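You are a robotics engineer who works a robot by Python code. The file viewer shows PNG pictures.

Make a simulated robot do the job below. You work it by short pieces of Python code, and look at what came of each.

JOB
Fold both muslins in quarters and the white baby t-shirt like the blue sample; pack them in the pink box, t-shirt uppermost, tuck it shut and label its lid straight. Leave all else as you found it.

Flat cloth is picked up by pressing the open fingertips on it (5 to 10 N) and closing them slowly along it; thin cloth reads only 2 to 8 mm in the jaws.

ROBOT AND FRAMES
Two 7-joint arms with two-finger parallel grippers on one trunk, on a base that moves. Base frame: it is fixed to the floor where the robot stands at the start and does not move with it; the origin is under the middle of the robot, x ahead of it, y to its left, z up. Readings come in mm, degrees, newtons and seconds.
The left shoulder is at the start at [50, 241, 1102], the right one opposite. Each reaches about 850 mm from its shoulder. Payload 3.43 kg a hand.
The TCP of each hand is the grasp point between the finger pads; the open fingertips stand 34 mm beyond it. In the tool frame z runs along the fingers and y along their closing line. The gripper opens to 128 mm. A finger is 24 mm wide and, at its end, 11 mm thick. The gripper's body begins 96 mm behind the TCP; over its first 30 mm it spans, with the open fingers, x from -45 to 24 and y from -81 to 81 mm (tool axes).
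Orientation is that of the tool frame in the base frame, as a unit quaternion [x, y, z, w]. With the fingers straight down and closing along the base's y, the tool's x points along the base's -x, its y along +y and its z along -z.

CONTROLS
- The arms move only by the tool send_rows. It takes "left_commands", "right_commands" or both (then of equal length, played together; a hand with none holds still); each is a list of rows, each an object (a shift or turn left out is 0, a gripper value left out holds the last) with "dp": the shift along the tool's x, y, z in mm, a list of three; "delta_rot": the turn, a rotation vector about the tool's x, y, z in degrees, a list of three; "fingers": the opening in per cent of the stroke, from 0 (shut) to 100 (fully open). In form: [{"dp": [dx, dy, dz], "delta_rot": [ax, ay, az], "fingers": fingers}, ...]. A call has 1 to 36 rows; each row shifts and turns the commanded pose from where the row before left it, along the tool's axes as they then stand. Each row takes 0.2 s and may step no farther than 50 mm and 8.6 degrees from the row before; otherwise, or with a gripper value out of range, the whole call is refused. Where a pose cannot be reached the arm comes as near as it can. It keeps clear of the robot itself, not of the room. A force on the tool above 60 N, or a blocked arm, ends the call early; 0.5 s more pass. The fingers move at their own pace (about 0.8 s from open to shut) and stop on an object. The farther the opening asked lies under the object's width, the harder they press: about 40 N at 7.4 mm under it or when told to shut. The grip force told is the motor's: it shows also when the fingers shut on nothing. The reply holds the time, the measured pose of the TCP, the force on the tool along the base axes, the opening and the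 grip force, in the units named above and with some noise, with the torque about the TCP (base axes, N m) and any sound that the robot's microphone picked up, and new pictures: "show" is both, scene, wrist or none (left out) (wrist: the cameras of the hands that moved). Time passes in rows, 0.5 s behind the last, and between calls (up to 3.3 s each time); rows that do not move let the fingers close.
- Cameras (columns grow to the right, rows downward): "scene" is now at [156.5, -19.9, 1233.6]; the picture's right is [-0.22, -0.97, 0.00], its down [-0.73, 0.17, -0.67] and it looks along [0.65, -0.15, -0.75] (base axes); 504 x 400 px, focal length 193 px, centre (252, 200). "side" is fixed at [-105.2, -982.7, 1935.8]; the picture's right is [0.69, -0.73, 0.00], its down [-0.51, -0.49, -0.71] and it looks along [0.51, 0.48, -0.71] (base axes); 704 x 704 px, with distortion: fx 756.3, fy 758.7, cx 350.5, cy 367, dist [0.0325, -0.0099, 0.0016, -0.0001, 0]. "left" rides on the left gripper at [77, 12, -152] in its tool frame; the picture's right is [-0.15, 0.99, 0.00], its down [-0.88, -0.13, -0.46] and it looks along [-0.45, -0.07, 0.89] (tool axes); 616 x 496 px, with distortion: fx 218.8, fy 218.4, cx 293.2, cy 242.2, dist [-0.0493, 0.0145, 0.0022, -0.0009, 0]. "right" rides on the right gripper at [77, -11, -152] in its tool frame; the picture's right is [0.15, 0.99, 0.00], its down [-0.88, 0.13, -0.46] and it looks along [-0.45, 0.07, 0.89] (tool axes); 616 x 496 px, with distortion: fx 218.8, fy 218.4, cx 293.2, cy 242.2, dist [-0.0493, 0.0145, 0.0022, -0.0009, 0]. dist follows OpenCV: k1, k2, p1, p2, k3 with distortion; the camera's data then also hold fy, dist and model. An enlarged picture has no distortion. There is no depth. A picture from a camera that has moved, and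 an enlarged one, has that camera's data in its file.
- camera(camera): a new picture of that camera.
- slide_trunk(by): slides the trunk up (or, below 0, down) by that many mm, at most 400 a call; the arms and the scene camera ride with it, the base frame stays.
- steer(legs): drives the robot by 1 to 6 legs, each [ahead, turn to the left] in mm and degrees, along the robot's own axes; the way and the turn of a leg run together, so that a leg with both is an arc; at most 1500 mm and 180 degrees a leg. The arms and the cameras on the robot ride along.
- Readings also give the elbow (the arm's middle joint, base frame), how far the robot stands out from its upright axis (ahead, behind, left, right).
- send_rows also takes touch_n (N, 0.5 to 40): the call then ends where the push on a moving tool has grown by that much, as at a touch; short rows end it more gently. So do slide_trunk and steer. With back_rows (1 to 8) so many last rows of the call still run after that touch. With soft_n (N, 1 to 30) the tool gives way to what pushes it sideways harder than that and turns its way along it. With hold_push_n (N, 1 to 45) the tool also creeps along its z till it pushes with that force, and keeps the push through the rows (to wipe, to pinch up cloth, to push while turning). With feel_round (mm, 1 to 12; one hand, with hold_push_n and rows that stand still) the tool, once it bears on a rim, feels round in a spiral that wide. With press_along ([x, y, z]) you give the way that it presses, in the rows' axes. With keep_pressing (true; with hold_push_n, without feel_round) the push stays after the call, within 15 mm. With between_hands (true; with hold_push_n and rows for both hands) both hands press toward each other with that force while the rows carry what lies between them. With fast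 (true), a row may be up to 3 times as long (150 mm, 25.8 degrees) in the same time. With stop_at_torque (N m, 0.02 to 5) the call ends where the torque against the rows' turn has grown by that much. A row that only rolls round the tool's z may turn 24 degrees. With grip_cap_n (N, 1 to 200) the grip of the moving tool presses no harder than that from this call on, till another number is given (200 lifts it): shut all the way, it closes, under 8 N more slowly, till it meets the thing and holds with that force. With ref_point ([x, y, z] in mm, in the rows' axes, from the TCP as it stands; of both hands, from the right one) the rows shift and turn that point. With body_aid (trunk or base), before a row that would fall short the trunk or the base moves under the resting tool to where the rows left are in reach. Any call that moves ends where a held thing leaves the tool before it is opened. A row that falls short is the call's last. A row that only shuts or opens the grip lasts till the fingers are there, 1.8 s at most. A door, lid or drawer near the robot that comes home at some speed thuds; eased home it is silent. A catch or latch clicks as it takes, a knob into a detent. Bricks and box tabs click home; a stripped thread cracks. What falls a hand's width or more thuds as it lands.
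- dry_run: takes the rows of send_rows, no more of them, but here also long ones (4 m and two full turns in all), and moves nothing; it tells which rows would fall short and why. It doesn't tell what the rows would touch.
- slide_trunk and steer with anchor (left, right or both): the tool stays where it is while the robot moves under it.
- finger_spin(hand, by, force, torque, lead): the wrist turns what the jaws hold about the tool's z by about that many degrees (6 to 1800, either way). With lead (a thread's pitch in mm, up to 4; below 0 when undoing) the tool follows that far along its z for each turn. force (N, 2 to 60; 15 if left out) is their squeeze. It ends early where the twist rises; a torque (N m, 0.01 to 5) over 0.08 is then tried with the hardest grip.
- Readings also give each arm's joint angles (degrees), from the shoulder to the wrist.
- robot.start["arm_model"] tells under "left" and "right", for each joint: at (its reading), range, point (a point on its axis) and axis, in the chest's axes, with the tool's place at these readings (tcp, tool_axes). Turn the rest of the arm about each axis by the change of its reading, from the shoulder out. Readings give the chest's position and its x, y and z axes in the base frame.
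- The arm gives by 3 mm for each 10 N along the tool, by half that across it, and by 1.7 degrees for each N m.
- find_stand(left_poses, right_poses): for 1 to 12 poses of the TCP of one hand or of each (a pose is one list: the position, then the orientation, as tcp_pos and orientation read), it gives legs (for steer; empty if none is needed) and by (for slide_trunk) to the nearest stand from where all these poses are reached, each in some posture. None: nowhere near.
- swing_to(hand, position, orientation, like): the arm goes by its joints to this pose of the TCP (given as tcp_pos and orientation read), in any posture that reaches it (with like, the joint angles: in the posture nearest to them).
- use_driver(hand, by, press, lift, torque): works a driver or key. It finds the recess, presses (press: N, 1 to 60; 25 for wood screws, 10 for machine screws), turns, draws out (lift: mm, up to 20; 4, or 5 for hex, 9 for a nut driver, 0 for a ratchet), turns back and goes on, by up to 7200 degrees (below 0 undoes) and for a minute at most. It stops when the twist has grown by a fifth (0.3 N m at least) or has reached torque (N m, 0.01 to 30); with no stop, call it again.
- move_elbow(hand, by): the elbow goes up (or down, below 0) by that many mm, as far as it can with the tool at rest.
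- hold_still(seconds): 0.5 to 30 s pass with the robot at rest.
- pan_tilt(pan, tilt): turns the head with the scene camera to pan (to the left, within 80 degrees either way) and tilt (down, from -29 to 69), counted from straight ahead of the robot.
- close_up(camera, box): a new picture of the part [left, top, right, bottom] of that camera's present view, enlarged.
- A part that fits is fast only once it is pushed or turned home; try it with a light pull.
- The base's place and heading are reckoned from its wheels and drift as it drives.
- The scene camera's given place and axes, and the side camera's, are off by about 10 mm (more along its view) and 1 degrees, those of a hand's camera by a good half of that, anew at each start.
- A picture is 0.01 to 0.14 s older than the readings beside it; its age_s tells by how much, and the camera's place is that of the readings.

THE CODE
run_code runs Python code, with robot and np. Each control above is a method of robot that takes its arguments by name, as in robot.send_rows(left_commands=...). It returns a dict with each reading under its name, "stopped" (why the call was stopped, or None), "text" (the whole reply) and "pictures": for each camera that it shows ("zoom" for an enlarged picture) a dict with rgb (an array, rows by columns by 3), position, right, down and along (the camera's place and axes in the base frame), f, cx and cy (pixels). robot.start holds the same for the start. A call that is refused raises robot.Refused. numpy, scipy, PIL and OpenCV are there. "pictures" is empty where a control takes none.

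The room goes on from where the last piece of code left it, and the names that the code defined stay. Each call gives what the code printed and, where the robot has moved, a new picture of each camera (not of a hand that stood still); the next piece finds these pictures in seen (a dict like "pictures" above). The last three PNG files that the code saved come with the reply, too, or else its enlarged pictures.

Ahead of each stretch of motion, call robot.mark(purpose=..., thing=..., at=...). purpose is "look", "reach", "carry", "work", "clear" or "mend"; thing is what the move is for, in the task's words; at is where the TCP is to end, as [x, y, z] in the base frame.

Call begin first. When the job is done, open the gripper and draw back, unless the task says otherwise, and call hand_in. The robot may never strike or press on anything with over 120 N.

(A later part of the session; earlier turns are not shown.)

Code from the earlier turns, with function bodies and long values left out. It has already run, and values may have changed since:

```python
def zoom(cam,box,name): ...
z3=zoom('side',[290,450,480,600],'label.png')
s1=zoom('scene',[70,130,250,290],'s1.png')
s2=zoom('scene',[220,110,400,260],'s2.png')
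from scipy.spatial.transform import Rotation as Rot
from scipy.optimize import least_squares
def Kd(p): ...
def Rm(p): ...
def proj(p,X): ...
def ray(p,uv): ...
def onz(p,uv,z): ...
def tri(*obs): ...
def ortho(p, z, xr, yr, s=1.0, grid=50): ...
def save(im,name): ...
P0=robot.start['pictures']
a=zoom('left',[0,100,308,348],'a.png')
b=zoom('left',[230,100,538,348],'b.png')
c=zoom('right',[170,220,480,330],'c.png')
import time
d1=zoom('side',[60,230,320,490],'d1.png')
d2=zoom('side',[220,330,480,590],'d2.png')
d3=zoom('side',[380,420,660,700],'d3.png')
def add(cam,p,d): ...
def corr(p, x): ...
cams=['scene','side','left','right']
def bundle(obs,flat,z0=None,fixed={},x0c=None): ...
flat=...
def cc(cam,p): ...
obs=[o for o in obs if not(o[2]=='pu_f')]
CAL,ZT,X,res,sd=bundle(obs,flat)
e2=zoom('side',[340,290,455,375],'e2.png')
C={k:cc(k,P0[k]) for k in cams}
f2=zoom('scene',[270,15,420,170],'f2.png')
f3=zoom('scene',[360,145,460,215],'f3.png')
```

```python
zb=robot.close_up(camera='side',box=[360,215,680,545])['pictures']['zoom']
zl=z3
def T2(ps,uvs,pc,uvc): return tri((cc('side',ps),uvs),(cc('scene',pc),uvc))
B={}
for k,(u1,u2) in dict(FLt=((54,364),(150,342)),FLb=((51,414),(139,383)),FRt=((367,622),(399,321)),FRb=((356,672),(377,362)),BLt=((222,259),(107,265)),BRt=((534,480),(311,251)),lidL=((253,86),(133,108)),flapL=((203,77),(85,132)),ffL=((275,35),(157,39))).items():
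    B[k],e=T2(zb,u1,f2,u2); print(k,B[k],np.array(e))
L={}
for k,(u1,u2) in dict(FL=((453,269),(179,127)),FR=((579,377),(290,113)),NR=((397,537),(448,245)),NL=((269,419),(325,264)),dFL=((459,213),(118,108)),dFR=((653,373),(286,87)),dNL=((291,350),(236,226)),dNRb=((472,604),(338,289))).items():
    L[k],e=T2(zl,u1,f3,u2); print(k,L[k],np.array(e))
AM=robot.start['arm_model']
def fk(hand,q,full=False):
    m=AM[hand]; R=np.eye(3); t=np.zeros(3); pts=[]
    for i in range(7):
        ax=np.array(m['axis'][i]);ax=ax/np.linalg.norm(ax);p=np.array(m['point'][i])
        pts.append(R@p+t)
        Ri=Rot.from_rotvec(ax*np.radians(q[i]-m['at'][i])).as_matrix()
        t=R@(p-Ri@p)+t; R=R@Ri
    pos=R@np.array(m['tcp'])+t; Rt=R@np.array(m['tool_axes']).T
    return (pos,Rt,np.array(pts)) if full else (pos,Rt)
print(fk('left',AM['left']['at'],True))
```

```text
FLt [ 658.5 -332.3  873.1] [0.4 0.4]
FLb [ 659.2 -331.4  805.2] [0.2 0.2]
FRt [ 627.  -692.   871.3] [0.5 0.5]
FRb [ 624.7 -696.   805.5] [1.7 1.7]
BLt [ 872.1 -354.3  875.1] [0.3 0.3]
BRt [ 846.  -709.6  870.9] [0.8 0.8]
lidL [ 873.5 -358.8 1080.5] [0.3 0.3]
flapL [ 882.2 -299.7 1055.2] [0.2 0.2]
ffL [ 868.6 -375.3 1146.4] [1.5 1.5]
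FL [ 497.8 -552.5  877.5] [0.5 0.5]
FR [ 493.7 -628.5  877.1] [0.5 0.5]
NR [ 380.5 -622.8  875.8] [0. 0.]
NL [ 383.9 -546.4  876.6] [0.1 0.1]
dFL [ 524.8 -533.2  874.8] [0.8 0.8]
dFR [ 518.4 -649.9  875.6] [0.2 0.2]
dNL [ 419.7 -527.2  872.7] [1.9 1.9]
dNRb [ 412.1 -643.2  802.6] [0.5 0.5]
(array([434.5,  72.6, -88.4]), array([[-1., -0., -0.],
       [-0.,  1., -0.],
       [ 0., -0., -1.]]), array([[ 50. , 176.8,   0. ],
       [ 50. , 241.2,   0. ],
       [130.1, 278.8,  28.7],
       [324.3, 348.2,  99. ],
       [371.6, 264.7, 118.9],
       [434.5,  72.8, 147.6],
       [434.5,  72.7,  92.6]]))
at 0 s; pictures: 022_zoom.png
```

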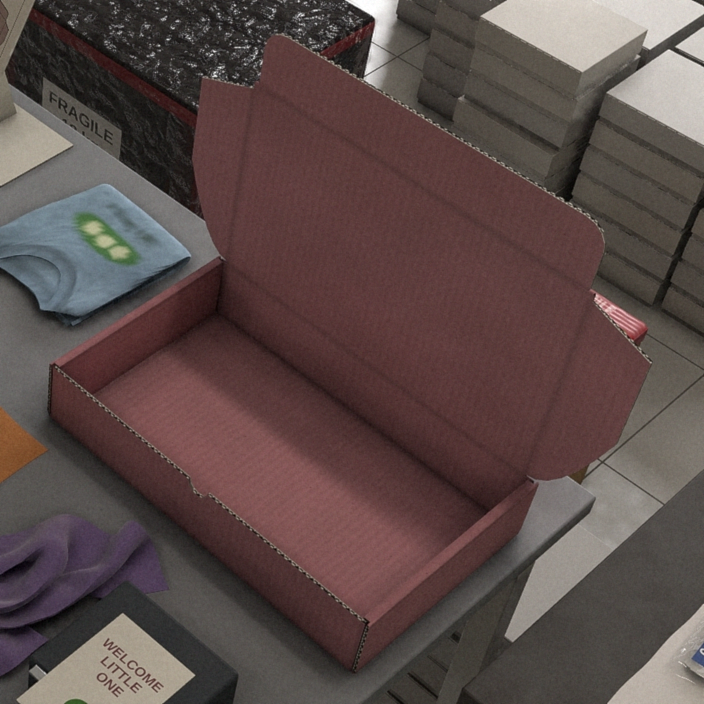

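```python
def unit(v): v=np.array(v,float); return v/np.linalg.norm(v)
def RV(ax,deg): return Rot.from_rotvec(unit(ax)*np.radians(deg)).as_matrix()
EZ=np.array([0,0,1.])
def frame(x,z=(0,0,-1)):
    z=unit(z); x=np.array(x,float); x=unit(x-z*(x@z)); return np.stack([x,np.cross(z,x),z],1)
def lean(R,d,deg):
    # lean the hand's top toward horizontal direction d
    return RV(np.cross(EZ,d),deg)@R
def jac(hand,q):
    m=AM[hand]; R=np.eye(3); t=np.zeros(3); pts=[];axs=[]
    for i in range(7):
        ax=np.array(m['axis'][i]);ax=ax/np.linalg.norm(ax);p=np.array(m['point'][i])
        pts.append(R@p+t);axs.append(R@ax)
        th=np.radians(q[i]-m['at'][i]);K=np.array([[0,-ax[2],ax[1]],[ax[2],0,-ax[0]],[-ax[1],ax[0],0]])
        Ri=np.eye(3)+np.sin(th)*K+(1-np.cos(th))*K@K
        t=R@(p-Ri@p)+t; R=R@Ri
    pos=R@np.array(m['tcp'])+t; Rt=R@np.array(m['tool_axes']).T
    pts=np.array(pts);axs=np.array(axs)
    J=np.vstack([np.cross(axs,pos-pts).T,axs.T*200])
    return pos,Rt,pts,J
def ik(hand,pos,R,stand,q0,iters=120):
    # stand: x,y,heading,chest z
    Rb=RV(EZ,stand[2]); p=Rb.T@(np.array(pos)-[stand[0],stand[1],stand[3]]); Rr=Rb.T@R
    rg=np.array(AM[hand]['range']); mid=rg.mean(1); half=(rg[:,1]-rg[:,0])/2
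    q=np.array(q0,float)
    for it in range(iters):
        pp,RR,pts,J=jac(hand,q)
        e=np.concatenate([p-pp,Rot.from_matrix(Rr@RR.T).as_rotvec()*200])
        Jp=J.T@np.linalg.inv(J@J.T+100*np.eye(6))
        s=(q-mid)/half
        g=-s**7*0.3
        dq=np.degrees(Jp@e+(np.eye(7)-Jp@J)@g*(1 if it<iters-15 else 0))
        dq*=min(1,10/max(1e-9,np.abs(dq).max()))
        q=np.clip(q+dq,rg[:,0]+1,rg[:,1]-1)
    pp,RR,pts,J=jac(hand,q)
    err=np.linalg.norm(np.concatenate([p-pp,Rot.from_matrix(Rr@RR.T).as_rotvec()*200]))
    return q,err,pts@Rb.T+[stand[0],stand[1],stand[3]]
QN={'left':np.array([70,25,-50,80,-40,70,0.]),'right':np.array([70,25,50,80,40,70,0.])}
SO=np.array([404.,171.3,0]); SU=unit([0.996,-0.089,0]); SV=np.cross(EZ,SU)
def S(u,v,z=0): return SO+u*SU+v*SV+EZ*(ZT+z)
for k in ['sh_nl','sh_nr','colL','colR','slL_t','slL_b','slR_t','slR_b']: print(k,(X[k]-SO)@SU,(X[k]-SO)@SV)
def tcp_from_tip(tip,R): return np.array(tip)-34*R[:,2]
def test(stand,verbose=True):
    tot=0
    seq={'left':[],'right':[]}
    for sgn,far,near in [(1,'left','right'),(-1,'right','left')]:
        R0=frame(sgn*SV)
        for nm,h,u,v,a in [('pick',far,255,190,20),('place',far,255,-36,-45),('pick',near,35,124,20),('place',near,35,30,-50)]:
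            R=lean(R0,sgn*SV,a); seq[h].append((nm+str(sgn),tcp_from_tip(S(u,sgn*v,5),R),R))
    for sgn,h in [(1,'left'),(-1,'right')]:
        R0=lean(frame(sgn*SV),sgn*SV,15)
        for nm,u,a in [('hpick',330,0),('hplace',30,-30)]:
            R=lean(R0,SU,a); seq[h].append((nm,tcp_from_tip(S(u,sgn*52,5),R),R))
    for h in seq:
        for nm,p,R in seq[h]:
            best=None
            for q7 in (0,-120,120):
                q0=QN[h].copy();q0[6]=q7
                r=ik(h,p,R,stand,q0,60)
                if best is None or r[1]<best[1]-0.5: best=r
            q,e,pts=best; tot+=e
            if verbose: print(h,nm,np.round(q),'err %.1f'%e,'elbow',np.round(pts[3]),'wrist',np.round(pts[5]))
    return tot
for st in [(150,60,10,1101),(150,120,0,1101),(150,150,-5,1160)]:
    print(st); test(st)
```

```text
sh_nl 0.4959273778405333 134.56237765431231
sh_nr -0.6282510731447918 -134.55503586679737
colL 353.96021829173503 48.106069144849165
colR 354.5332574971844 -46.941330621137645
slL_t 260.6175235148488 217.61898463782714
slL_b 189.89291151597996 173.58552731384262
slR_t 262.3244902222057 -217.52027951709067
slR_b 188.39958361506888 -170.6939583767587
(150, 60, 10, 1101)
left pick1 [ 87.  34. -93.  63. -70.  81. 101.] err 0.0 elbow [ 394.  507. 1087.] wrist [ 683.  430. 1061.]
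left place1 [  80.  -22. -104.   24. -118.  112.  133.] err 157.1 elbow [ 451.  222. 1047.] wrist [699.  64. 983.]
left pick-1 [ 101.  -19. -104.   95.  -79.   92.    6.] err 0.0 elbow [ 457.  238. 1149.] wrist [ 420.  -47. 1061.]
left place-1 [ 42.  54. -60. 124. -80.  61. -52.] err 0.0 elbow [253. 567. 962.] wrist [455. 344. 981.]
left hpick [ 88.   5. -94.  39. -73.  81. 107.] err 0.0 elbow [ 462.  366. 1089.] wrist [ 743.  263. 1068.]
left hplace [  25.   59.  -48.  143. -139.   81.  150.] err 103.3 elbow [196. 575. 951.] wrist [363. 330. 997.]
right pick1 [ 29. -22. -27.  70. 115. 114. -66.] err 399.4 elbow [369. -20. 860.] wrist [585. 181. 917.]
right place1 [  15.   21.  -47.  135. -140.   76.   -8.] err 0.0 elbow [ 348. -251.  821.] wrist [423.  -8. 981.]
right pick-1 [127. -22. 146. 107.  80.  60.  43.] err 48.0 elbow [ 461.  -23. 1265.] wrist [ 633. -173. 1070.]
right place-1 [ 78. -22.  45.   3.  98. 114. 142.] err 240.7 elbow [ 508.  -17. 1055.] wrist [755. 144. 995.]
right hpick [ 52. -22.  16.  72. 163. 114. 105.] err 40.0 elbow [458. -18. 937.] wrist [ 729.   -0. 1066.]
right hplace [  83.    2. -104.  141. -133.  106. -122.] err 0.0 elbow [ 543. -107. 1058.] wrist [ 293.   59. 1033.]
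(150, 120, 0, 1101)
left pick1 [ 86.  48. -91.  81. -74.  77. 115.] err 0.0 elbow [ 422.  578. 1084.] wrist [ 683.  430. 1061.]
left place1 [  80.  -22. -105.   16. -114.  113.  135.] err 155.3 elbow [ 475.  227. 1045.] wrist [716.  59. 984.]
left pick-1 [  99.  -20. -103.   88.  -77.   94.   11.] err 0.0 elbow [ 481.  236. 1141.] wrist [ 420.  -47. 1061.]
left place-1 [ 40.  58. -63. 133. -92.  51. -37.] err 0.0 elbow [323. 614. 970.] wrist [455. 344. 981.]
left hpick [ 89.  18. -96.  58. -75.  76. 122.] err 0.0 elbow [ 501.  439. 1095.] wrist [ 744.  263. 1068.]
left hplace [  18.   50.  -53.  143. -155.   98.  161.] err 148.1 elbow [278. 587. 902.] wrist [383. 312. 967.]
right pick1 [ 15. -22. -38.  75. 116. 114. -72.] err 349.7 elbow [288.   7. 832.] wrist [509. 207. 867.]
right place1 [  16.   24.  -44.  134. -128.   77.  -19.] err 0.0 elbow [ 295. -232.  827.] wrist [423.  -8. 981.]
right pick-1 [124. -22. 146.  97.  75.  63.  44.] err 52.9 elbow [ 451.  -16. 1251.] wrist [ 628. -178. 1071.]
right place-1 [ 76. -22.  29.   3. 108. 114. 137.] err 288.6 elbow [ 486.  -14. 1046.] wrist [755. 100. 974.]
right hpick [ 55. -22.  16.  64. 163. 113. 101.] err 64.4 elbow [449. -10. 952.] wrist [ 728.  -18. 1064.]
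right hplace [  74.   11. -102.  143. -142.  106. -139.] err 23.6 elbow [ 495. -163. 1015.] wrist [ 307.   70. 1026.]
(150, 150, -5, 1160)
left pick1 [ 76.  52. -88.  86. -80.  70. 119.] err 0.0 elbow [ 441.  600. 1112.] wrist [ 683.  430. 1061.]
left place1 [  72.  -22. -105.   12. -118.  110.  139.] err 156.9 elbow [ 474.  229. 1071.] wrist [703.  57. 981.]
left pick-1 [  86.  -20. -105.   82.  -87.   95.   13.] err 0.0 elbow [ 491.  235. 1135.] wrist [ 420.  -47. 1061.]
left place-1 [  33.   57.  -68.  129. -104.   42.  -35.] err 0.0 elbow [ 350.  625. 1009.] wrist [455. 344. 981.]
left hpick [ 83.  22. -95.  62. -80.  71. 127.] err 0.0 elbow [ 520.  458. 1120.] wrist [ 744.  263. 1068.]
left hplace [  88.   34. -135.  143. -163.   81. -138.] err 95.4 elbow [ 497.  526. 1137.] wrist [ 362.  294. 1001.]
right pick1 [  9. -22. -44.  73. 131. 114. -60.] err 277.8 elbow [250.  29. 884.] wrist [471. 233. 893.]
right place1 [   5.   20.  -38.  125. -127.   77.  -38.] err 0.0 elbow [ 214. -192.  867.] wrist [423.  -8. 981.]
right pick-1 [114. -22. 146.  89.  77.  61.  41.] err 49.2 elbow [ 461.  -13. 1262.] wrist [ 627. -174. 1070.]
right place-1 [ 68. -22.  21.   3. 112. 113. 138.] err 315.7 elbow [ 464.  -10. 1070.] wrist [729.  82. 963.]
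right hpick [ 53. -22.  17.  55. 163. 104.  97.] err 67.9 elbow [ 431.   -5. 1003.] wrist [ 726.  -22. 1063.]
right hplace [-31.  -9. -45. 143. 152.  88. 107.] err 2.9 elbow [ 40. -20. 892.] wrist [ 294.   60. 1031.]
at 0 s; pictures: none, as the robot has not moved
```

```python
np.set_printoptions(precision=2)
for h in ('left','right'):
    m=AM[h]
    pos,Rt,pts,J=jac(h,np.zeros(7))
    print(h,pos,'\n',Rt,'\n',pts,'\n',J[3:].T/200)
np.set_printoptions(precision=1)
```

```text
left [  49.95  241.23 -845.89] 
 [[-1.  0.  0.]
 [ 0.  1.  0.]
 [-0.  0. -1.]] 
 [[  50.    176.8     0.  ]
 [  50.    241.2     0.  ]
 [  49.96  241.17  -93.02]
 [  70.04  241.18 -309.98]
 [  50.03  241.2  -405.92]
 [  49.99  241.21 -609.89]
 [  49.93  241.23 -664.89]] 
 [[ 0. -1.  0.]
 [ 1.  0.  0.]
 [-0.  0.  1.]
 [-0. -1.  0.]
 [-0. -0.  1.]
 [-0. -1. -0.]
 [-0. -0.  1.]]
right [  49.92 -241.1  -846.  ] 
 [[-1.  0. -0.]
 [ 0.  1.  0.]
 [ 0.  0. -1.]] 
 [[  50.   -176.7     0.  ]
 [  50.   -241.1     0.  ]
 [  49.95 -241.19  -92.99]
 [  69.97 -241.12 -310.03]
 [  50.01 -241.16 -406.04]
 [  49.94 -241.11 -610.  ]
 [  49.95 -241.12 -665.  ]] 
 [[ 0. -1.  0.]
 [-1.  0.  0.]
 [-0. -0. -1.]
 [-0. -1.  0.]
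 [-0.  0. -1.]
 [-0. -1. -0.]
 [-0.  0. -1.]]
at 0 s; pictures: none, as the robot has not moved
```

```python
RG=np.array(AM['left']['range'])
R0T=np.diag([-1.,1,-1])
def Ry(a): 
    c,s=np.cos(a),np.sin(a); return np.array([[c,0,s],[0,1,0],[-s,0,c]])
PSI=np.radians(np.arange(-180,180,4.))
def aik(hand,pos,R,stand):
    s=1 if hand=='left' else -1
    Rb=RV(EZ,stand[2]); p=Rb.T@(np.array(pos)-[stand[0],stand[1],stand[3]]); Rr=Rb.T@R
    sh=np.array([50,241.2*s,0]); W=p-236*Rr[:,2]-sh; d=np.linalg.norm(W)
    a=np.hypot(310,20);b=np.hypot(300,20)
    cg=(d*d-a*a-b*b)/(2*a*b)
    if abs(cg)>1: return None
    q4=np.arccos(cg)+np.arctan2(20,310)+np.arctan2(20,300)
    E0=np.array([20,0,-310.]); W0=E0+Ry(-q4)@np.array([-20,0,-300.])
    n0=W0/d; m0=unit(E0-n0*(E0@n0)); F0=np.stack([n0,m0,np.cross(n0,m0)],1)
    n=W/d; m1=unit(-EZ+n*n[2]); m2=np.cross(n,m1)
    m=np.cos(PSI)[:,None]*m1+np.sin(PSI)[:,None]*m2
    F=np.stack([np.broadcast_to(n,m.shape),m,np.cross(n,m)],2)
    R3=F@F0.T
    # R3=Ry(a)Rx(b)Rz(c)
    bb=np.arcsin(-R3[:,1,2]); aa=np.arctan2(R3[:,0,2],R3[:,2,2]); c_=np.arctan2(R3[:,1,0],R3[:,1,1])
    Rw=np.transpose(R3@Ry(-q4),(0,2,1))@(Rr@R0T.T)
    be=np.arccos(np.clip(Rw[:,2,2],-1,1)); al=np.arctan2(Rw[:,1,2],Rw[:,0,2]); ga=np.arctan2(Rw[:,2,1],-Rw[:,2,0])
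    w=lambda x:(x+np.pi)%(2*np.pi)-np.pi
    out=[]
    for A,Bb,G in ((w(al+np.pi),-be,w(ga+np.pi)),(al,be,ga)):
        out.append(np.degrees(np.stack([-aa,s*bb,s*c_,np.full_like(aa,q4),s*A,-Bb,s*G],1)))
    Q=np.array(out)
    mar=np.minimum(Q-RG[:,0],RG[:,1]-Q).min(2)
    E=(R3@E0+sh)@Rb.T+[stand[0],stand[1],stand[3]]
    return Q,mar,E,(W+sh)@Rb.T+[stand[0],stand[1],stand[3]]
r=aik('left',robot.start['left_tcp_pos'],Rot.from_quat(robot.start['left_orientation']).as_matrix(),(0,0,0,1101.5))
i=np.argmin(np.linalg.norm(r[2]-[324,348,1201],axis=1));print(r[0][:,i])
r=aik('right',robot.start['right_tcp_pos'],Rot.from_quat(robot.start['right_orientation']).as_matrix(),(0,0,0,1101.5))
i=np.argmin(np.linalg.norm(r[2]-[341,-228,1211],axis=1));print(r[0][:,i])
def margin(hand,pos,R,stand,br=0,free7=False):
    r=aik(hand,pos,R,stand)
    if r is None: return -99,None
    Q,mar,E,W=r
    if free7: mar=np.minimum(Q-RG[:,0],RG[:,1]-Q)[:,:,:6].min(2)
    m=mar[br].copy(); m[E[:,2]<ZT+130]=-50
    Wl=RV(EZ,stand[2]).T@(W-[stand[0],stand[1],0])
    i=m.argmax(); v=m[i]
    if abs(Wl[1])<230: v=min(v,(Wl[0]-230)/3)
    v=min(v,(Q[0,0,3]-22))
    return v,(Q[br,i],E[i],W)
import itertools
best=[]
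t0=time.time()
def lean_range(h,tip,sgn,stand):
    ok=[a for a in range(-70,71,10) if margin(h,tcp_from_tip(tip,lean(frame(SV),sgn*SV,a)),lean(frame(SV),sgn*SV,a),stand,free7=True)[0]>3]
    return (min(ok),max(ok)) if ok else None
for hd in (-45,-30,-15,0,15,30,45):
  for y in (0,60,120,180,240,300,360):
    st=(393+0.089*(y-170)-215,y,hd-5,1170)
    for far,near in (('left','right'),('right','left')):
        o=[]
        for sgn in (1,-1):
            o.append([lean_range(h,S(u,sgn*v,5),sgn,st) for h,u,v in ((far,255,190),(far,255,-36),(near,35,124),(near,35,30))])
        for k,sg in enumerate((1,-1)):
            if all(o[k]): 
                rot=o[k][2][1]-o[k][3][0]; rf=o[k][0][1]-o[k][1][0]
                if rot>=50 and rf>=0: print(sg,np.round(st),far,o[k],rot,rf)
print(time.time()-t0)
```

```text
left [(-70, 30), (-70, 60), (-20, 70), (0, 70)] 70 100
-1 [ 190.  300.  -50. 1170.] left [(-70, 20), (-70, 60), (-30, 70), (-10, 70)] 80 90
1 [ 195.  360.  -50. 1170.] left [(-70, 70), (-40, 70), (-70, -10), (-70, 10)] 60 110
-1 [ 195.  360.  -50. 1170.] left [(-70, 0), (-70, 50), (-50, 70), (-20, 70)] 90 70
-1 [ 174.  120.  -35. 1170.] left [(-70, 40), (-70, 70), (0, 70), (20, 70)] 50 110
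-1 [ 179.  180.  -35. 1170.] left [(-70, 30), (-70, 60), (-10, 70), (10, 70)] 60 100
-1 [ 179.  180.  -35. 1170.] right [(-10, 40), (40, 60), (-70, 40), (-70, 60)] 110 0
-1 [ 184.  240.  -35. 1170.] left [(-70, 10), (-70, 60), (-30, 70), (-10, 70)] 80 80
-1 [ 184.  240.  -35. 1170.] right [(-20, 30), (30, 60), (-30, 30), (-70, 50)] 100 0
1 [ 190.  300.  -35. 1170.] left [(-70, 70), (-30, 70), (-70, -10), (-70, 10)] 60 100
-1 [ 190.  300.  -35. 1170.] left [(-70, 0), (-70, 50), (-40, 70), (-20, 70)] 90 70
1 [ 195.  360.  -35. 1170.] left [(-60, 70), (-20, 70), (-70, 0), (-70, 20)] 70 90
-1 [ 195.  360.  -35. 1170.] left [(-70, -10), (-70, 30), (-60, 70), (-30, 70)] 100 60
1 [ 195.  360.  -35. 1170.] right [(-60, -40), (-40, 20), (-60, 70), (-40, 20)] 110 0
-1 [ 168.   60.  -20. 1170.] left [(-70, 30), (-70, 70), (0, 70), (20, 70)] 50 100
-1 [ 168.   60.  -20. 1170.] right [(-10, 70), (40, 70), (-70, 50), (-70, 70)] 120 30
-1 [ 174.  120.  -20. 1170.] left [(-70, 20), (-70, 60), (-20, 70), (0, 70)] 70 90
-1 [ 174.  120.  -20. 1170.] right [(-30, 70), (20, 70), (-70, 40), (-70, 60)] 110 50
1 [ 179.  180.  -20. 1170.] left [(-70, 70), (-40, 70), (-70, -20), (-70, 0)] 50 110
-1 [ 179.  180.  -20. 1170.] left [(-70, 10), (-70, 60), (-30, 70), (-10, 70)] 80 80
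1 [ 179.  180.  -20. 1170.] right [(-70, -50), (-70, 10), (-70, 70), (-60, 70)] 130 20
-1 [ 179.  180.  -20. 1170.] right [(-40, 70), (10, 70), (-30, 30), (-70, 50)] 100 60
1 [ 184.  240.  -20. 1170.] left [(-70, 70), (-30, 70), (-70, -10), (-70, 10)] 60 100
-1 [ 184.  240.  -20. 1170.] left [(-70, 0), (-70, 40), (-50, 70), (-20, 70)] 90 70
1 [ 184.  240.  -20. 1170.] right [(-70, -30), (-70, 20), (-60, 70), (-50, 70)] 120 40
-1 [ 184.  240.  -20. 1170.] right [(-50, 60), (0, 70), (-50, 10), (-70, 30)] 80 60
1 [ 190.  300.  -20. 1170.] left [(-60, 70), (-10, 70), (-70, 0), (-70, 20)] 70 80
-1 [ 190.  300.  -20. 1170.] left [(-70, -20), (-70, 30), (-60, 70), (-40, 70)] 110 50
1 [ 190.  300.  -20. 1170.] right [(-70, -20), (-70, 30), (-50, 70), (-30, 70)] 100 50
1 [ 195.  360.  -20. 1170.] left [(-50, 70), (0, 70), (-70, 20), (-70, 40)] 90 70
-1 [ 195.  360.  -20. 1170.] left [(-70, -30), (-70, 20), (-70, 70), (-50, 70)] 120 40
1 [ 195.  360.  -20. 1170.] right [(-70, 0), (-70, 50), (-40, 70), (-20, 40)] 90 70
-1 [ 195.  360.  -20. 1170.] right [(-70, 40), (-30, 70), (-70, -10), (-60, 10)] 50 70
-1 [ 163.    0.   -5. 1170.] left [(-70, 30), (-70, 70), (-20, 70), (0, 70)] 70 100
-1 [ 163.    0.   -5. 1170.] right [(-20, 70), (20, 70), (-70, 50), (-70, 60)] 120 50
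1 [ 168.   60.   -5. 1170.] left [(-70, 60), (-50, 70), (-70, -20), (-70, 0)] 50 110
-1 [ 168.   60.   -5. 1170.] left [(-70, 10), (-70, 60), (-30, 70), (-10, 70)] 80 80
1 [ 168.   60.   -5. 1170.] right [(-70, -50), (-70, 0), (-70, 70), (-60, 70)] 130 20
-1 [ 168.   60.   -5. 1170.] right [(-40, 70), (10, 70), (-70, 30), (-70, 50)] 100 60
1 [ 174.  120.   -5. 1170.] left [(-70, 70), (-30, 70), (-70, -10), (-70, 10)] 60 100
-1 [ 174.  120.   -5. 1170.] left [(-70, 0), (-70, 50), (-40, 70), (-20, 70)] 90 70
1 [ 174.  120.   -5. 1170.] right [(-70, -30), (-70, 20), (-70, 70), (-50, 70)] 120 40
-1 [ 174.  120.   -5. 1170.] right [(-50, 70), (0, 70), (-70, 20), (-70, 40)] 90 70
1 [ 179.  180.   -5. 1170.] left [(-70, 70), (-20, 70), (-70, 0), (-70, 20)] 70 90
-1 [ 179.  180.   -5. 1170.] left [(-70, -10), (-70, 40), (-50, 70), (-40, 70)] 110 60
1 [ 179.  180.   -5. 1170.] right [(-70, -20), (-70, 30), (-60, 70), (-40, 70)] 110 50
-1 [ 179.  180.   -5. 1170.] right [(-60, 70), (-10, 70), (-70, 10), (-70, 30)] 80 80
1 [ 184.  240.   -5. 1170.] left [(-50, 70), (-10, 70), (-70, 20), (-70, 40)] 90 80
-1 [ 184.  240.   -5. 1170.] left [(-70, -30), (-70, 20), (-60, 70), (-50, 70)] 120 40
1 [ 184.  240.   -5. 1170.] right [(-70, 0), (-70, 40), (-50, 70), (-30, 70)] 100 70
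-1 [ 184.  240.   -5. 1170.] right [(-70, 70), (-30, 70), (-70, 0), (-70, 20)] 70 100
1 [ 190.  300.   -5. 1170.] left [(-40, 70), (10, 70), (-70, 30), (-70, 50)] 100 60
-1 [ 190.  300.   -5. 1170.] left [(-70, -40), (-70, 10), (-70, 70), (-60, 70)] 130 30
1 [ 190.  300.   -5. 1170.] right [(-70, 10), (-70, 60), (-40, 70), (-20, 70)] 90 80
-1 [ 190.  300.   -5. 1170.] right [(-70, 70), (-40, 70), (-70, -20), (-70, 0)] 50 110
1 [ 195.  360.   -5. 1170.] left [(-30, 70), (20, 70), (-70, 40), (-70, 60)] 110 50
1 [ 195.  360.   -5. 1170.] right [(-70, 20), (-70, 70), (-20, 70), (0, 70)] 70 90
1 [ 163.    0.   10. 1170.] left [(-70, 40), (-40, 70), (-70, -20), (-70, 0)] 50 80
-1 [ 163.    0.   10. 1170.] left [(-70, 0), (-60, 50), (-40, 70), (-20, 50)] 90 60
1 [ 163.    0.   10. 1170.] right [(-70, -40), (-70, 10), (-70, 70), (-60, 70)] 130 30
-1 [ 163.    0.   10. 1170.] right [(-50, 70), (0, 70), (-70, 20), (-70, 50)] 90 70
1 [ 168.   60.   10. 1170.] left [(-70, 50), (-20, 70), (-70, 0), (-50, 20)] 50 70
-1 [ 168.   60.   10. 1170.] left [(-70, -10), (-70, 40), (-50, 70), (-30, 30)] 100 60
1 [ 168.   60.   10. 1170.] right [(-70, -20), (-70, 30), (-60, 70), (-50, 70)] 120 50
-1 [ 168.   60.   10. 1170.] right [(-60, 70), (-10, 70), (-70, 10), (-70, 30)] 80 80
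-1 [ 174.  120.   10. 1170.] left [(-70, -20), (-70, 20), (-60, 70), (-40, 70)] 110 50
1 [ 174.  120.   10. 1170.] right [(-70, -10), (-70, 40), (-50, 70), (-30, 70)] 100 60
-1 [ 174.  120.   10. 1170.] right [(-60, 70), (-20, 70), (-70, -10), (-70, 10)] 60 90
1 [ 179.  180.   10. 1170.] left [(-50, 70), (0, 70), (-40, 20), (-70, 40)] 90 70
-1 [ 179.  180.   10. 1170.] left [(-70, -40), (-70, 10), (-70, 70), (-50, 70)] 120 30
1 [ 179.  180.   10. 1170.] right [(-70, 0), (-70, 50), (-40, 70), (-10, 70)] 80 70
-1 [ 179.  180.   10. 1170.] right [(-70, 70), (-40, 70), (-70, -20), (-70, 0)] 50 110
1 [ 184.  240.   10. 1170.] left [(-30, 70), (20, 70), (-70, 30), (-70, 50)] 100 50
1 [ 184.  240.   10. 1170.] right [(-70, 20), (-70, 60), (-20, 70), (0, 70)] 70 90
1 [ 190.  300.   10. 1170.] left [(-20, 70), (30, 70), (-70, 50), (-70, 60)] 120 40
1 [ 190.  300.   10. 1170.] right [(-70, 30), (-70, 70), (-10, 70), (10, 70)] 60 100
1 [ 195.  360.   10. 1170.] left [(-10, 70), (50, 70), (-70, 60), (-70, 70)] 130 20
-1 [ 163.    0.   25. 1170.] left [(-60, -30), (-40, 20), (-50, 70), (-40, 20)] 110 10
1 [ 163.    0.   25. 1170.] right [(-70, -20), (-70, 30), (-60, 70), (-40, 70)] 110 50
-1 [ 163.    0.   25. 1170.] right [(-60, 70), (-10, 70), (-70, 0), (-70, 20)] 70 80
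1 [ 168.   60.   25. 1170.] right [(-70, 0), (-70, 40), (-50, 70), (-20, 70)] 90 70
-1 [ 168.   60.   25. 1170.] right [(-60, 70), (-30, 70), (-70, -10), (-70, 10)] 60 100
1 [ 174.  120.   25. 1170.] left [(-30, 30), (20, 60), (-30, 30), (-70, 50)] 100 10
1 [ 174.  120.   25. 1170.] right [(-70, 10), (-70, 50), (-30, 70), (-10, 70)] 80 80
-1 [ 174.  120.   25. 1170.] right [(-70, 70), (-40, 70), (-70, -20), (-70, 0)] 50 110
1 [ 179.  180.   25. 1170.] left [(-10, 40), (40, 60), (-70, 40), (-70, 60)] 110 0
1 [ 179.  180.   25. 1170.] right [(-70, 20), (-70, 60), (-20, 70), (0, 70)] 70 90
1 [ 184.  240.   25. 1170.] right [(-70, 30), (-70, 70), (-10, 70), (20, 70)] 50 100
1 [ 163.    0.   40. 1170.] right [(-70, 0), (-70, 50), (-50, 70), (-30, 70)] 100 70
-1 [ 163.    0.   40. 1170.] right [(-70, 70), (-30, 70), (-70, -10), (-70, 10)] 60 100
1 [ 168.   60.   40. 1170.] right [(-70, 10), (-70, 60), (-40, 70), (-10, 70)] 80 80
-1 [ 168.   60.   40. 1170.] right [(-70, 70), (-40, 70), (-70, -20), (-70, 0)] 50 110
1 [ 174.  120.   40. 1170.] right [(-70, 20), (-70, 60), (-20, 70), (0, 70)] 70 90
1 [ 179.  180.   40. 1170.] right [(-70, 40), (-70, 70), (-10, 70), (10, 70)] 60 110
3.3316781520843506
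at 0 s; pictures: none, as the robot has not moved
```

```python
g1=zoom('side',[235,545,305,615],'g1.png')
g2=zoom('side',[295,440,435,560],'g2.png')
g3=zoom('left',[340,180,440,260],'g3.png')
```

```text
at 0 s; pictures: g1.png, g2.png, g3.png
```

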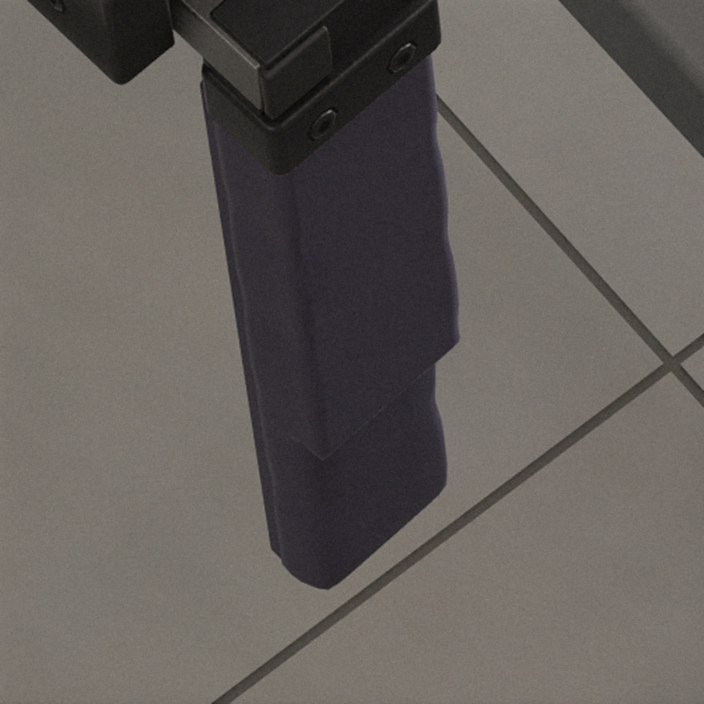

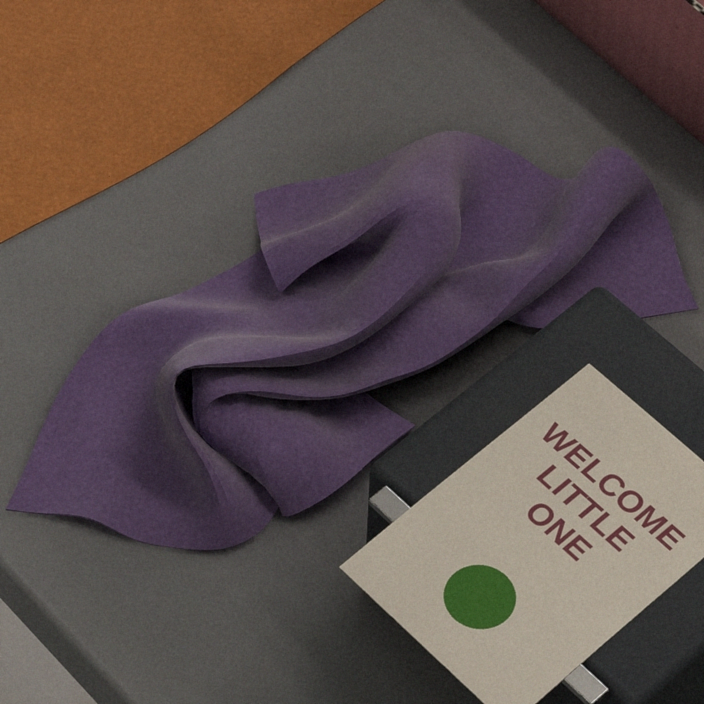

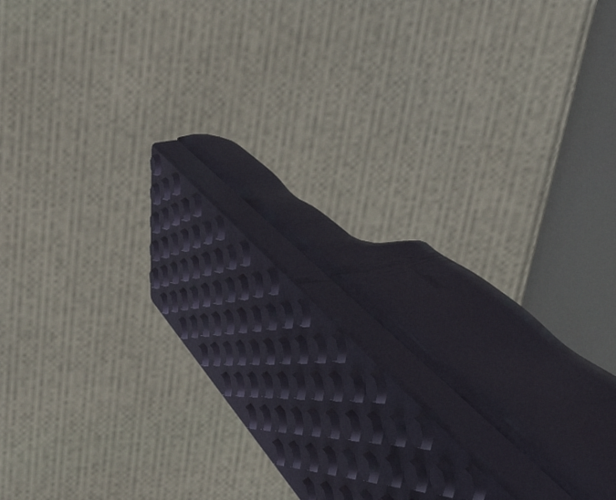

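```python
print('leg L foot',onz(C['scene'],(170,325),0),onz(C['side'],(152,503),0),onz(C['right'],(428,224),0))
print('leg R foot',onz(C['scene'],(345,293),0),onz(C['right'],(256,180),0))
o,v=ray(C['side'],(21,654));print('hip',o+v*(-220-o[1])/v[1])
o,v=ray(C['side'],(45,580));print('pelvis',o+v*(-130-o[1])/v[1])
o,v=ray(C['side'],(73,490));print('chest',o+v*(0-o[1])/v[1],o+v*(-100-o[1])/v[1])
for z in (1101,1140,1180,1220):
  for dx in (230,210,190):
    st=(404-dx,171+0.089*dx,-5,z)
    o=[lean_range(h,S(u,v,5),1,st) for h,u,v in (('left',255,190),('left',255,-36),('right',35,124),('right',35,30))]
    ms=[]
    for h,u,v,al,au in (('left',255,190,0,0),('left',255,-36,-10,0),('right',35,124,0,0),('right',35,124,10,0),('right',35,30,-65,0),('left',332,52,25,0),('left',332,52,10,0),('left',40,52,25,0),('left',40,52,25,-25)):
        R=lean(lean(frame(-SV if h=='left' else SV),SV,al),SU,au)
        ms.append(margin(h,tcp_from_tip(S(u,v,5),R),R,st)[0])
    print(np.round(st),o,np.round(ms))
```

```text
leg L foot [440.7 369.    0. ] [442.6 367.2   0. ] [462.7 362.1   0. ]
leg R foot [ 359.7 -651.9    0. ] [ 362.4 -649.6    0. ]
hip [ -77.7 -220.   712. ]
pelvis [  17.2 -130.   713.6]
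chest [152.3   0.  717.4] [ 126.3 -100.   841.1]
[ 174.  191.   -5. 1101.] [(-60, 70), (-20, 70), (-70, 10), (-70, 30)] [ 38.  17.  12.   4.  11.  49.  39.   2. -21.]
[ 194.  190.   -5. 1101.] [(-60, 70), (-20, 70), (-70, 10), (-70, 30)] [ 38.  18.   5.   3.   5.  49.  42.  -1. -27.]
[ 214.  188.   -5. 1101.] [(-60, 70), (-20, 70), None, None] [ 37.  20.  -1.  -1.  -2.  50.  42.  -5. -34.]
[ 174.  191.   -5. 1140.] [(-60, 70), (-20, 70), (-70, 10), (-70, 30)] [ 38.  16.  12.   4.  12.  47.  39.   5. -21.]
[ 194.  190.   -5. 1140.] [(-60, 70), (-20, 70), (-70, 10), (-70, 30)] [ 38.  18.   5.   4.   5.  51.  42.   1. -27.]
[ 214.  188.   -5. 1140.] [(-60, 70), (-20, 70), None, None] [ 38.  19.  -1.  -1.  -2.  53.  44.  -2. -34.]
[ 174.  191.   -5. 1180.] [(-60, 70), (-20, 70), (-70, 10), (-70, 30)] [ 41.  15.  12.   5.  12.  44.  38.   8. -21.]
[ 194.  190.   -5. 1180.] [(-60, 70), (-20, 70), (-70, 10), (-70, 30)] [ 41.  17.   5.   4.   5.  50.  41.   5. -27.]
[ 214.  188.   -5. 1180.] [(-70, 70), (-20, 70), None, None] [ 41.  19.  -1.  -1.  -2.  53.  44.   0. -34.]
[ 174.  191.   -5. 1220.] [(-60, 70), (-10, 70), (-70, 10), (-70, 30)] [ 42.  14.  12.   5.  12.  39.  36.  13. -21.]
[ 194.  190.   -5. 1220.] [(-60, 70), (-20, 70), (-70, 10), (-70, 30)] [ 42.  16.   5.   5.   5.  47.  40.   7. -27.]
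[ 214.  188.   -5. 1220.] [(-60, 70), (-20, 70), None, None] [ 42.  18.  -1.  -1.  -2.  51.  43.   0. -34.]
at 0 s; pictures: none, as the robot has not moved
```

```python
from scipy.spatial.transform import Slerp
from scipy.interpolate import PchipInterpolator
ST={'r':robot.start}
def upd(r):
    if 'left_tcp_pos' in r or 'right_tcp_pos' in r:
        d=dict(ST['r']); d.update({k:v for k,v in r.items() if k!='pictures'}); ST['r']=d
    return r
def cur(h):
    r=ST['r']; return np.array(r[h+'_tcp_pos'],float),Rot.from_quat(r[h+'_orientation']).as_matrix()
def stand_now():
    r=ST['r']; a=r['robot x, y, heading']; return (a[0],a[1],a[2],r['chest position'][2])
def to_rows(p0,R0,poses):
    rows=[]
    for q in poses:
        p,R=q[0],q[1]
        row={'dp':(R0.T@(p-p0)).tolist(),'delta_rot':np.degrees(Rot.from_matrix(R0.T@R).as_rotvec()).tolist()}
        if len(q)>2 and q[2] is not None: row['fingers']=float(np.clip(q[2]/1.28,0,100))
        rows.append(row); p0,R0=p,R
    return rows
def spline(p0,R0,wps):
    # wps: (n_rows,pos,R,gap_mm or None); smooth in position, slerp in turn
    t=np.cumsum([0]+[w[0] for w in wps]); P=np.array([p0]+[w[1] for w in wps])
    f=PchipInterpolator(t,P) if len(wps)>1 else (lambda x:P[0]+(P[1]-P[0])*x/t[1])
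    sl=Slerp(t,Rot.from_matrix([R0]+[w[2] for w in wps])); out=[]
    for k in range(1,t[-1]+1):
        i=np.searchsorted(t,k)-1; g=wps[i][3] if len(wps[i])>3 else None
        out.append((np.array(f(k)),sl(k).as_matrix(),g))
    return out
def mk(**hp):
    kw={}
    for h,poses in hp.items():
        if poses is None: continue
        p0,R0=cur(h); kw[h+'_commands']=to_rows(p0,R0,poses)
    return kw
def maxstep(kw):
    return {k:(round(max(np.linalg.norm(r['dp']) for r in v),1),round(max(np.linalg.norm(r['delta_rot']) for r in v),1),len(v)) for k,v in kw.items()}
def rep(r,hs=('left','right')):
    print('t',r.get('t'),'stopped:',r.get('stopped'))
    for h in hs:
        if h+'_tcp_pos' in r:
            p,R=cur(h)
            print(' ',h,'tcp',p,'tip',p+34*R[:,2],'F',np.array(r[h+'_wrist_force']),'gap',r[h+'_finger_gap'],'grip',r[h+'_grasp_force'],'q',np.round(r[h+'_joint angles']),'elb',np.array(r[h+'_elbow']))
    known=('t:','left_','right_','trunk travel','robot x','stands out','chest','head pan')
    for ln in r['text'].split('\n'):
        if not ln.startswith(known): print('  |',ln)
def go(left=None,right=None,dry=False,**opt):
    hp={}
    for h,w in (('left',left),('right',right)):
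        if w is not None: hp[h]=spline(*cur(h),w)
    kw=mk(**hp)
    if dry:
        print(maxstep(kw)); r=robot.dry_run(**kw); print(r['text']); return r
    r=upd(robot.send_rows(**kw,**opt)); rep(r,list(hp)); return r
def loc(st,p,R):
    # pose seen from stand st, put before the present stand
    s=stand_now(); A=RV(EZ,s[2]-st[2])
    return A@(np.array(p)-[st[0],st[1],st[3]])+[s[0],s[1],s[3]],A@R
def sp(h,u,v,z,al=0,au=0):
    R=lean(lean(frame(-SV if h=='left' else SV),SV,al),SU,au); return tcp_from_tip(S(u,v,z),R),R
st1=(150,192,-5,1101.5)
def dryseq(st,Ls,Rs,pre=True):
    Lp=[loc(st,*q) for q in Ls]; Rp=[loc(st,*q) for q in Rs]
    if pre:
        Lp=[(np.array([470,150,1000.]),frame([-1,-1,0])),(np.array([480,190,980.]),frame([0,-1,0]))]+Lp
        Rp=[(np.array([380,-400,1000.]),frame([0,-1,0])),(np.array([400,-150,980.]),frame([1,0,0]))]+Rp
    r=robot.dry_run(**mk(left=Lp,right=Rp)); print(r['text'])
dryseq(st1,[sp('left',255,190,50),sp('left',255,190,0),sp('left',255,80,110),sp('left',255,-36,20,-10)],
 [sp('right',35,124,50),sp('right',35,124,0),sp('right',35,80,50,-35),sp('right',35,30,20,-65)])
```

```text
right hand would fall short: row 2, 3, 4, 5, 6 (row 2: the arm would meet the robot's body; short by 182.0 mm and 65.0 degrees; another posture of the arm reaches the last pose; with body_aid the robot looks for a place from which the rows are in reach)
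at 0 s; pictures: scene, side
```

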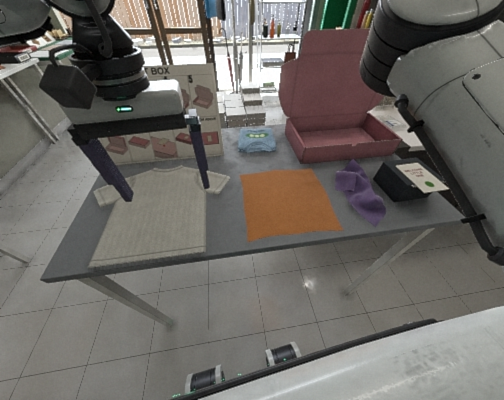

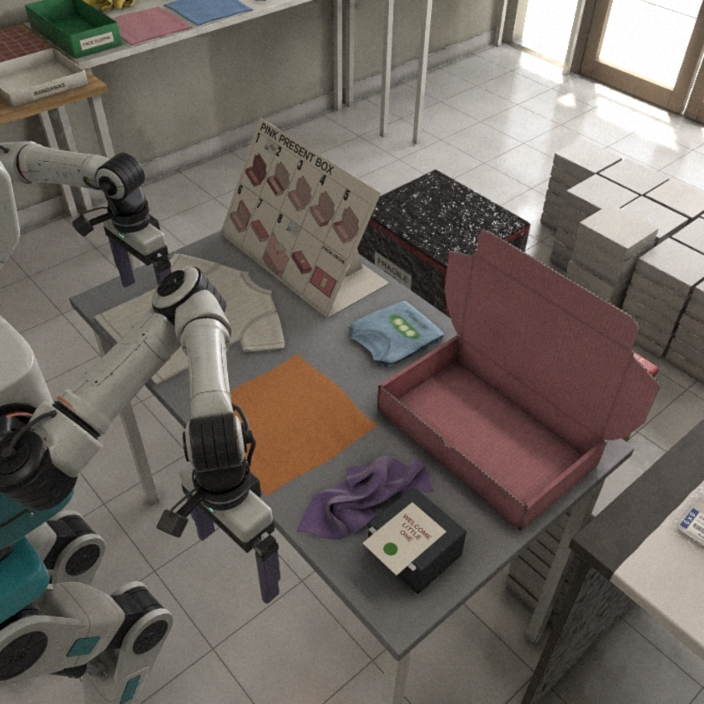

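```python
def dry1(h,st,Ls,pre=[]):
    Lp=pre+[loc(st,*q) for q in Ls]
    r=robot.dry_run(**mk(**{h:Lp})); print(r['text'])
pre=[(np.array([434,50,980.]),frame([0,-1,0]))]
for st in [(150,192,-5,1101.5),(130,194,-5,1101.5),(150,192,-5,1170),(170,190,-5,1170)]:
    print(st)
    dry1('left',st,[sp('left',35,-124,50),sp('left',35,-124,0),sp('left',35,-80,50,35),sp('left',35,-30,20,65),sp('left',35,20,80,65),sp('left',332,52,50,25),sp('left',332,52,0,25),sp('left',180,52,140,25),sp('left',40,52,20,25),sp('left',40,52,20,25,-25)],pre)
```

```text
(150, 192, -5, 1101.5)
left hand would fall short: row 11 (row 11: joint 4 at its end (1 is at the shoulder); short by 10.0 mm and 16.0 degrees; the last pose is in reach with the trunk moved by -250.0 mm; with body_aid the robot looks for a place from which the rows are in reach)
(130, 194, -5, 1101.5)
left hand would fall short: row 11 (row 11: joint 4 at its end (1 is at the shoulder); short by 8.0 mm and 11.0 degrees; the last pose is in reach with the trunk moved by 100.0 mm; with body_aid the robot looks for a place from which the rows are in reach)
(150, 192, -5, 1170)
left hand would fall short: row 11 (row 11: joint 4 at its end (1 is at the shoulder); short by 6.0 mm and 9.0 degrees; the last pose is in reach with the trunk moved by 50.0 mm; with body_aid the robot looks for a place from which the rows are in reach)
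(170, 190, -5, 1170)
left hand would fall short: row 11 (row 11: joint 4 at its end (1 is at the shoulder); short by 9.0 mm and 15.0 degrees; the last pose is in reach with the trunk moved by 50.0 mm; with body_aid the robot looks for a place from which the rows are in reach)
at 0 s; pictures: scene, side
```

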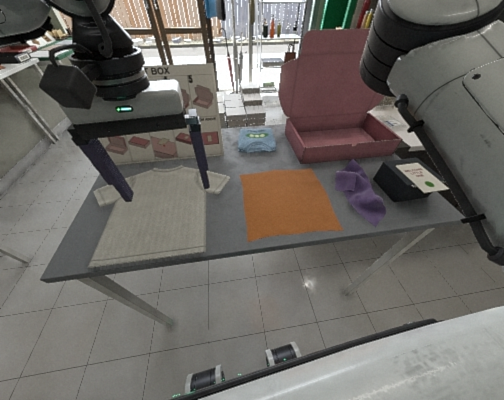

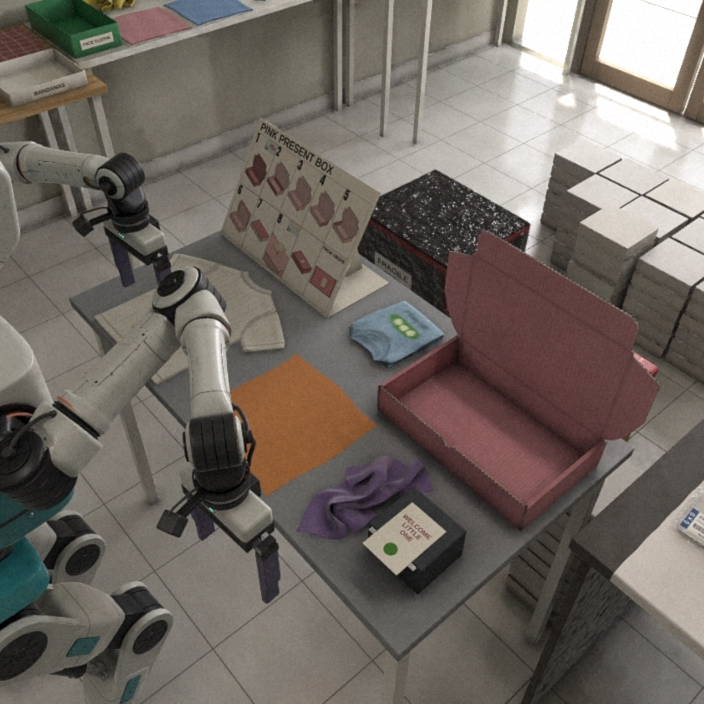

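```python
robot.mark(purpose='reach',thing='white baby t-shirt',at=[580,225,1110])
r=upd(robot.slide_trunk(by=90)); rep(r)
r=upd(robot.steer(legs=[[40,65],[172,0],[40,-70]])); rep(r)
print(r['robot x, y, heading'],r['chest position'],r['stands out'],r['chest axes'])
```

```text
t 1.7 stopped: None
  left tcp [ 434.6   72.6 1101.9] tip [ 434.5   72.6 1067.9] F [ 0.  -0.2 -0.5] gap 128.1 grip 0.0 q [ 110.   24.  -89.   94.  -71.   98. -108.] elb [ 324.  348. 1291.]
  right tcp [ 188.6 -484.3 1100.3] tip [ 188.7 -484.3 1066.3] F [0.  0.6 1.4] gap 128.1 grip 0.0 q [109.  -6.  71. 126.  62.  95.  56.] elb [ 341. -228. 1301.]
t 9.3 stopped: None
  left tcp [ 574.4  234.1 1103.1] tip [ 574.4  234.1 1069.1] F [ 0.  -0.6 -0.6] gap 128.1 grip 0.2 q [ 110.   24.  -88.   94.  -71.   98. -108.] elb [ 492.  519. 1291.]
  right tcp [ 274.7 -295.8 1100.6] tip [ 274.8 -295.8 1066.6] F [ 0.7 -0.2  1.7] gap 128.1 grip 0.2 q [109.  -6.  71. 126.  62.  95.  56.] elb [ 451.  -56. 1301.]
[134.2, 205.1, -5.9] [134.8, 204.9, 1192.2] [480.0, 280.0, 400.0, 560.0] [[0.9951, -0.0985, 0.0], [0.0985, 0.9951, 0.0001], [0.0, -0.0001, 1.0]]
at 9 s; pictures: scene, right, left, side
```

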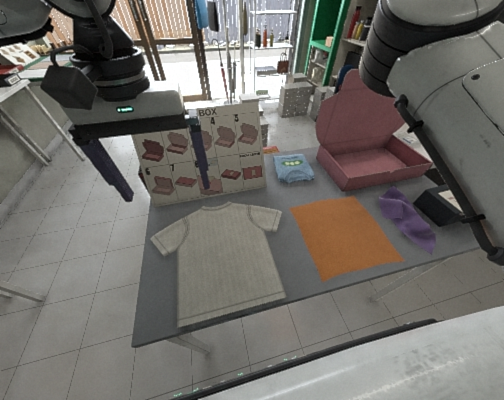

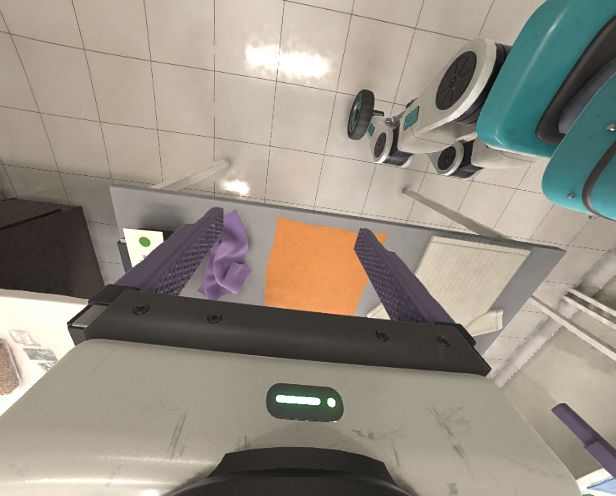

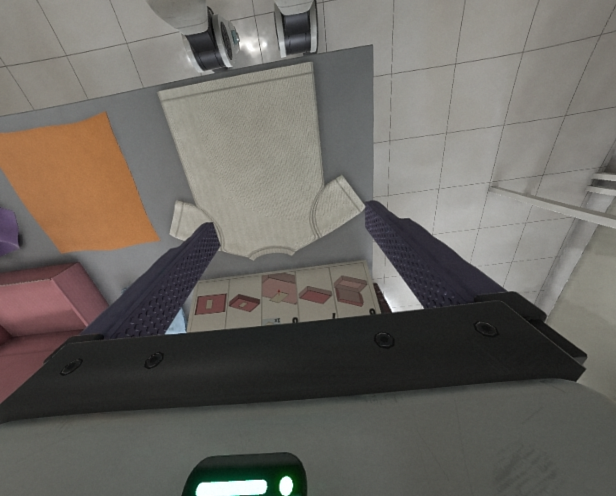

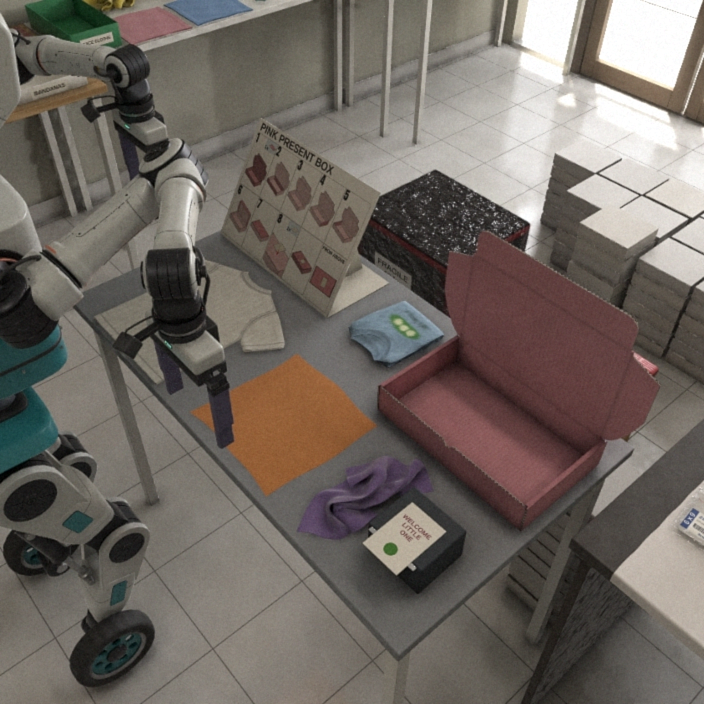

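```python
h1=zoom('left',[140,30,400,280],'h1.png')
h2=zoom('scene',[125,185,305,355],'h2.png')
h3=zoom('right',[340,190,580,370],'h3.png')
```

```text
at 9 s; pictures: h1.png, h2.png, h3.png
```

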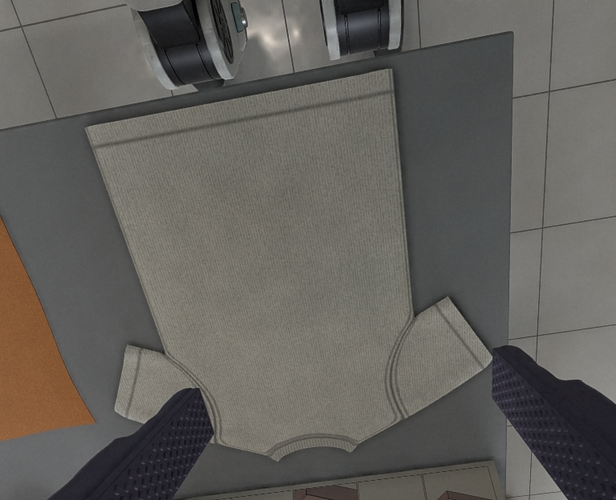

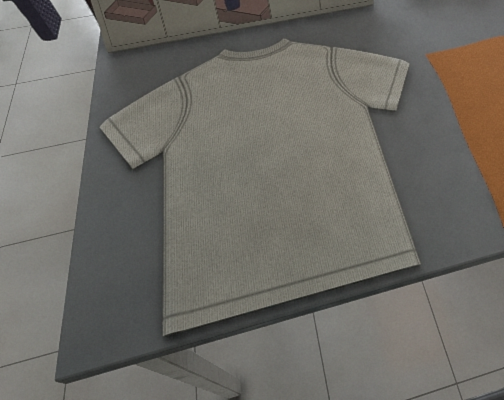

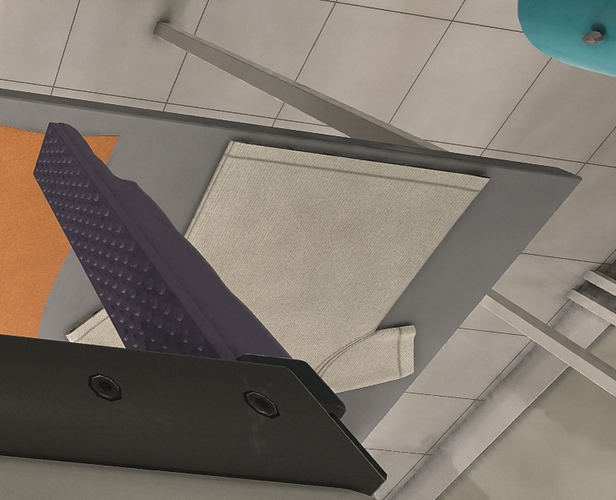

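```python
h4=zoom('right',[100,170,340,340],'h4.png')
h5=zoom('scene',[280,140,450,290],'h5.png')
h6=zoom('left',[0,90,200,280],'h6.png')
```

```text
at 9 s; pictures: h4.png, h5.png, h6.png
```

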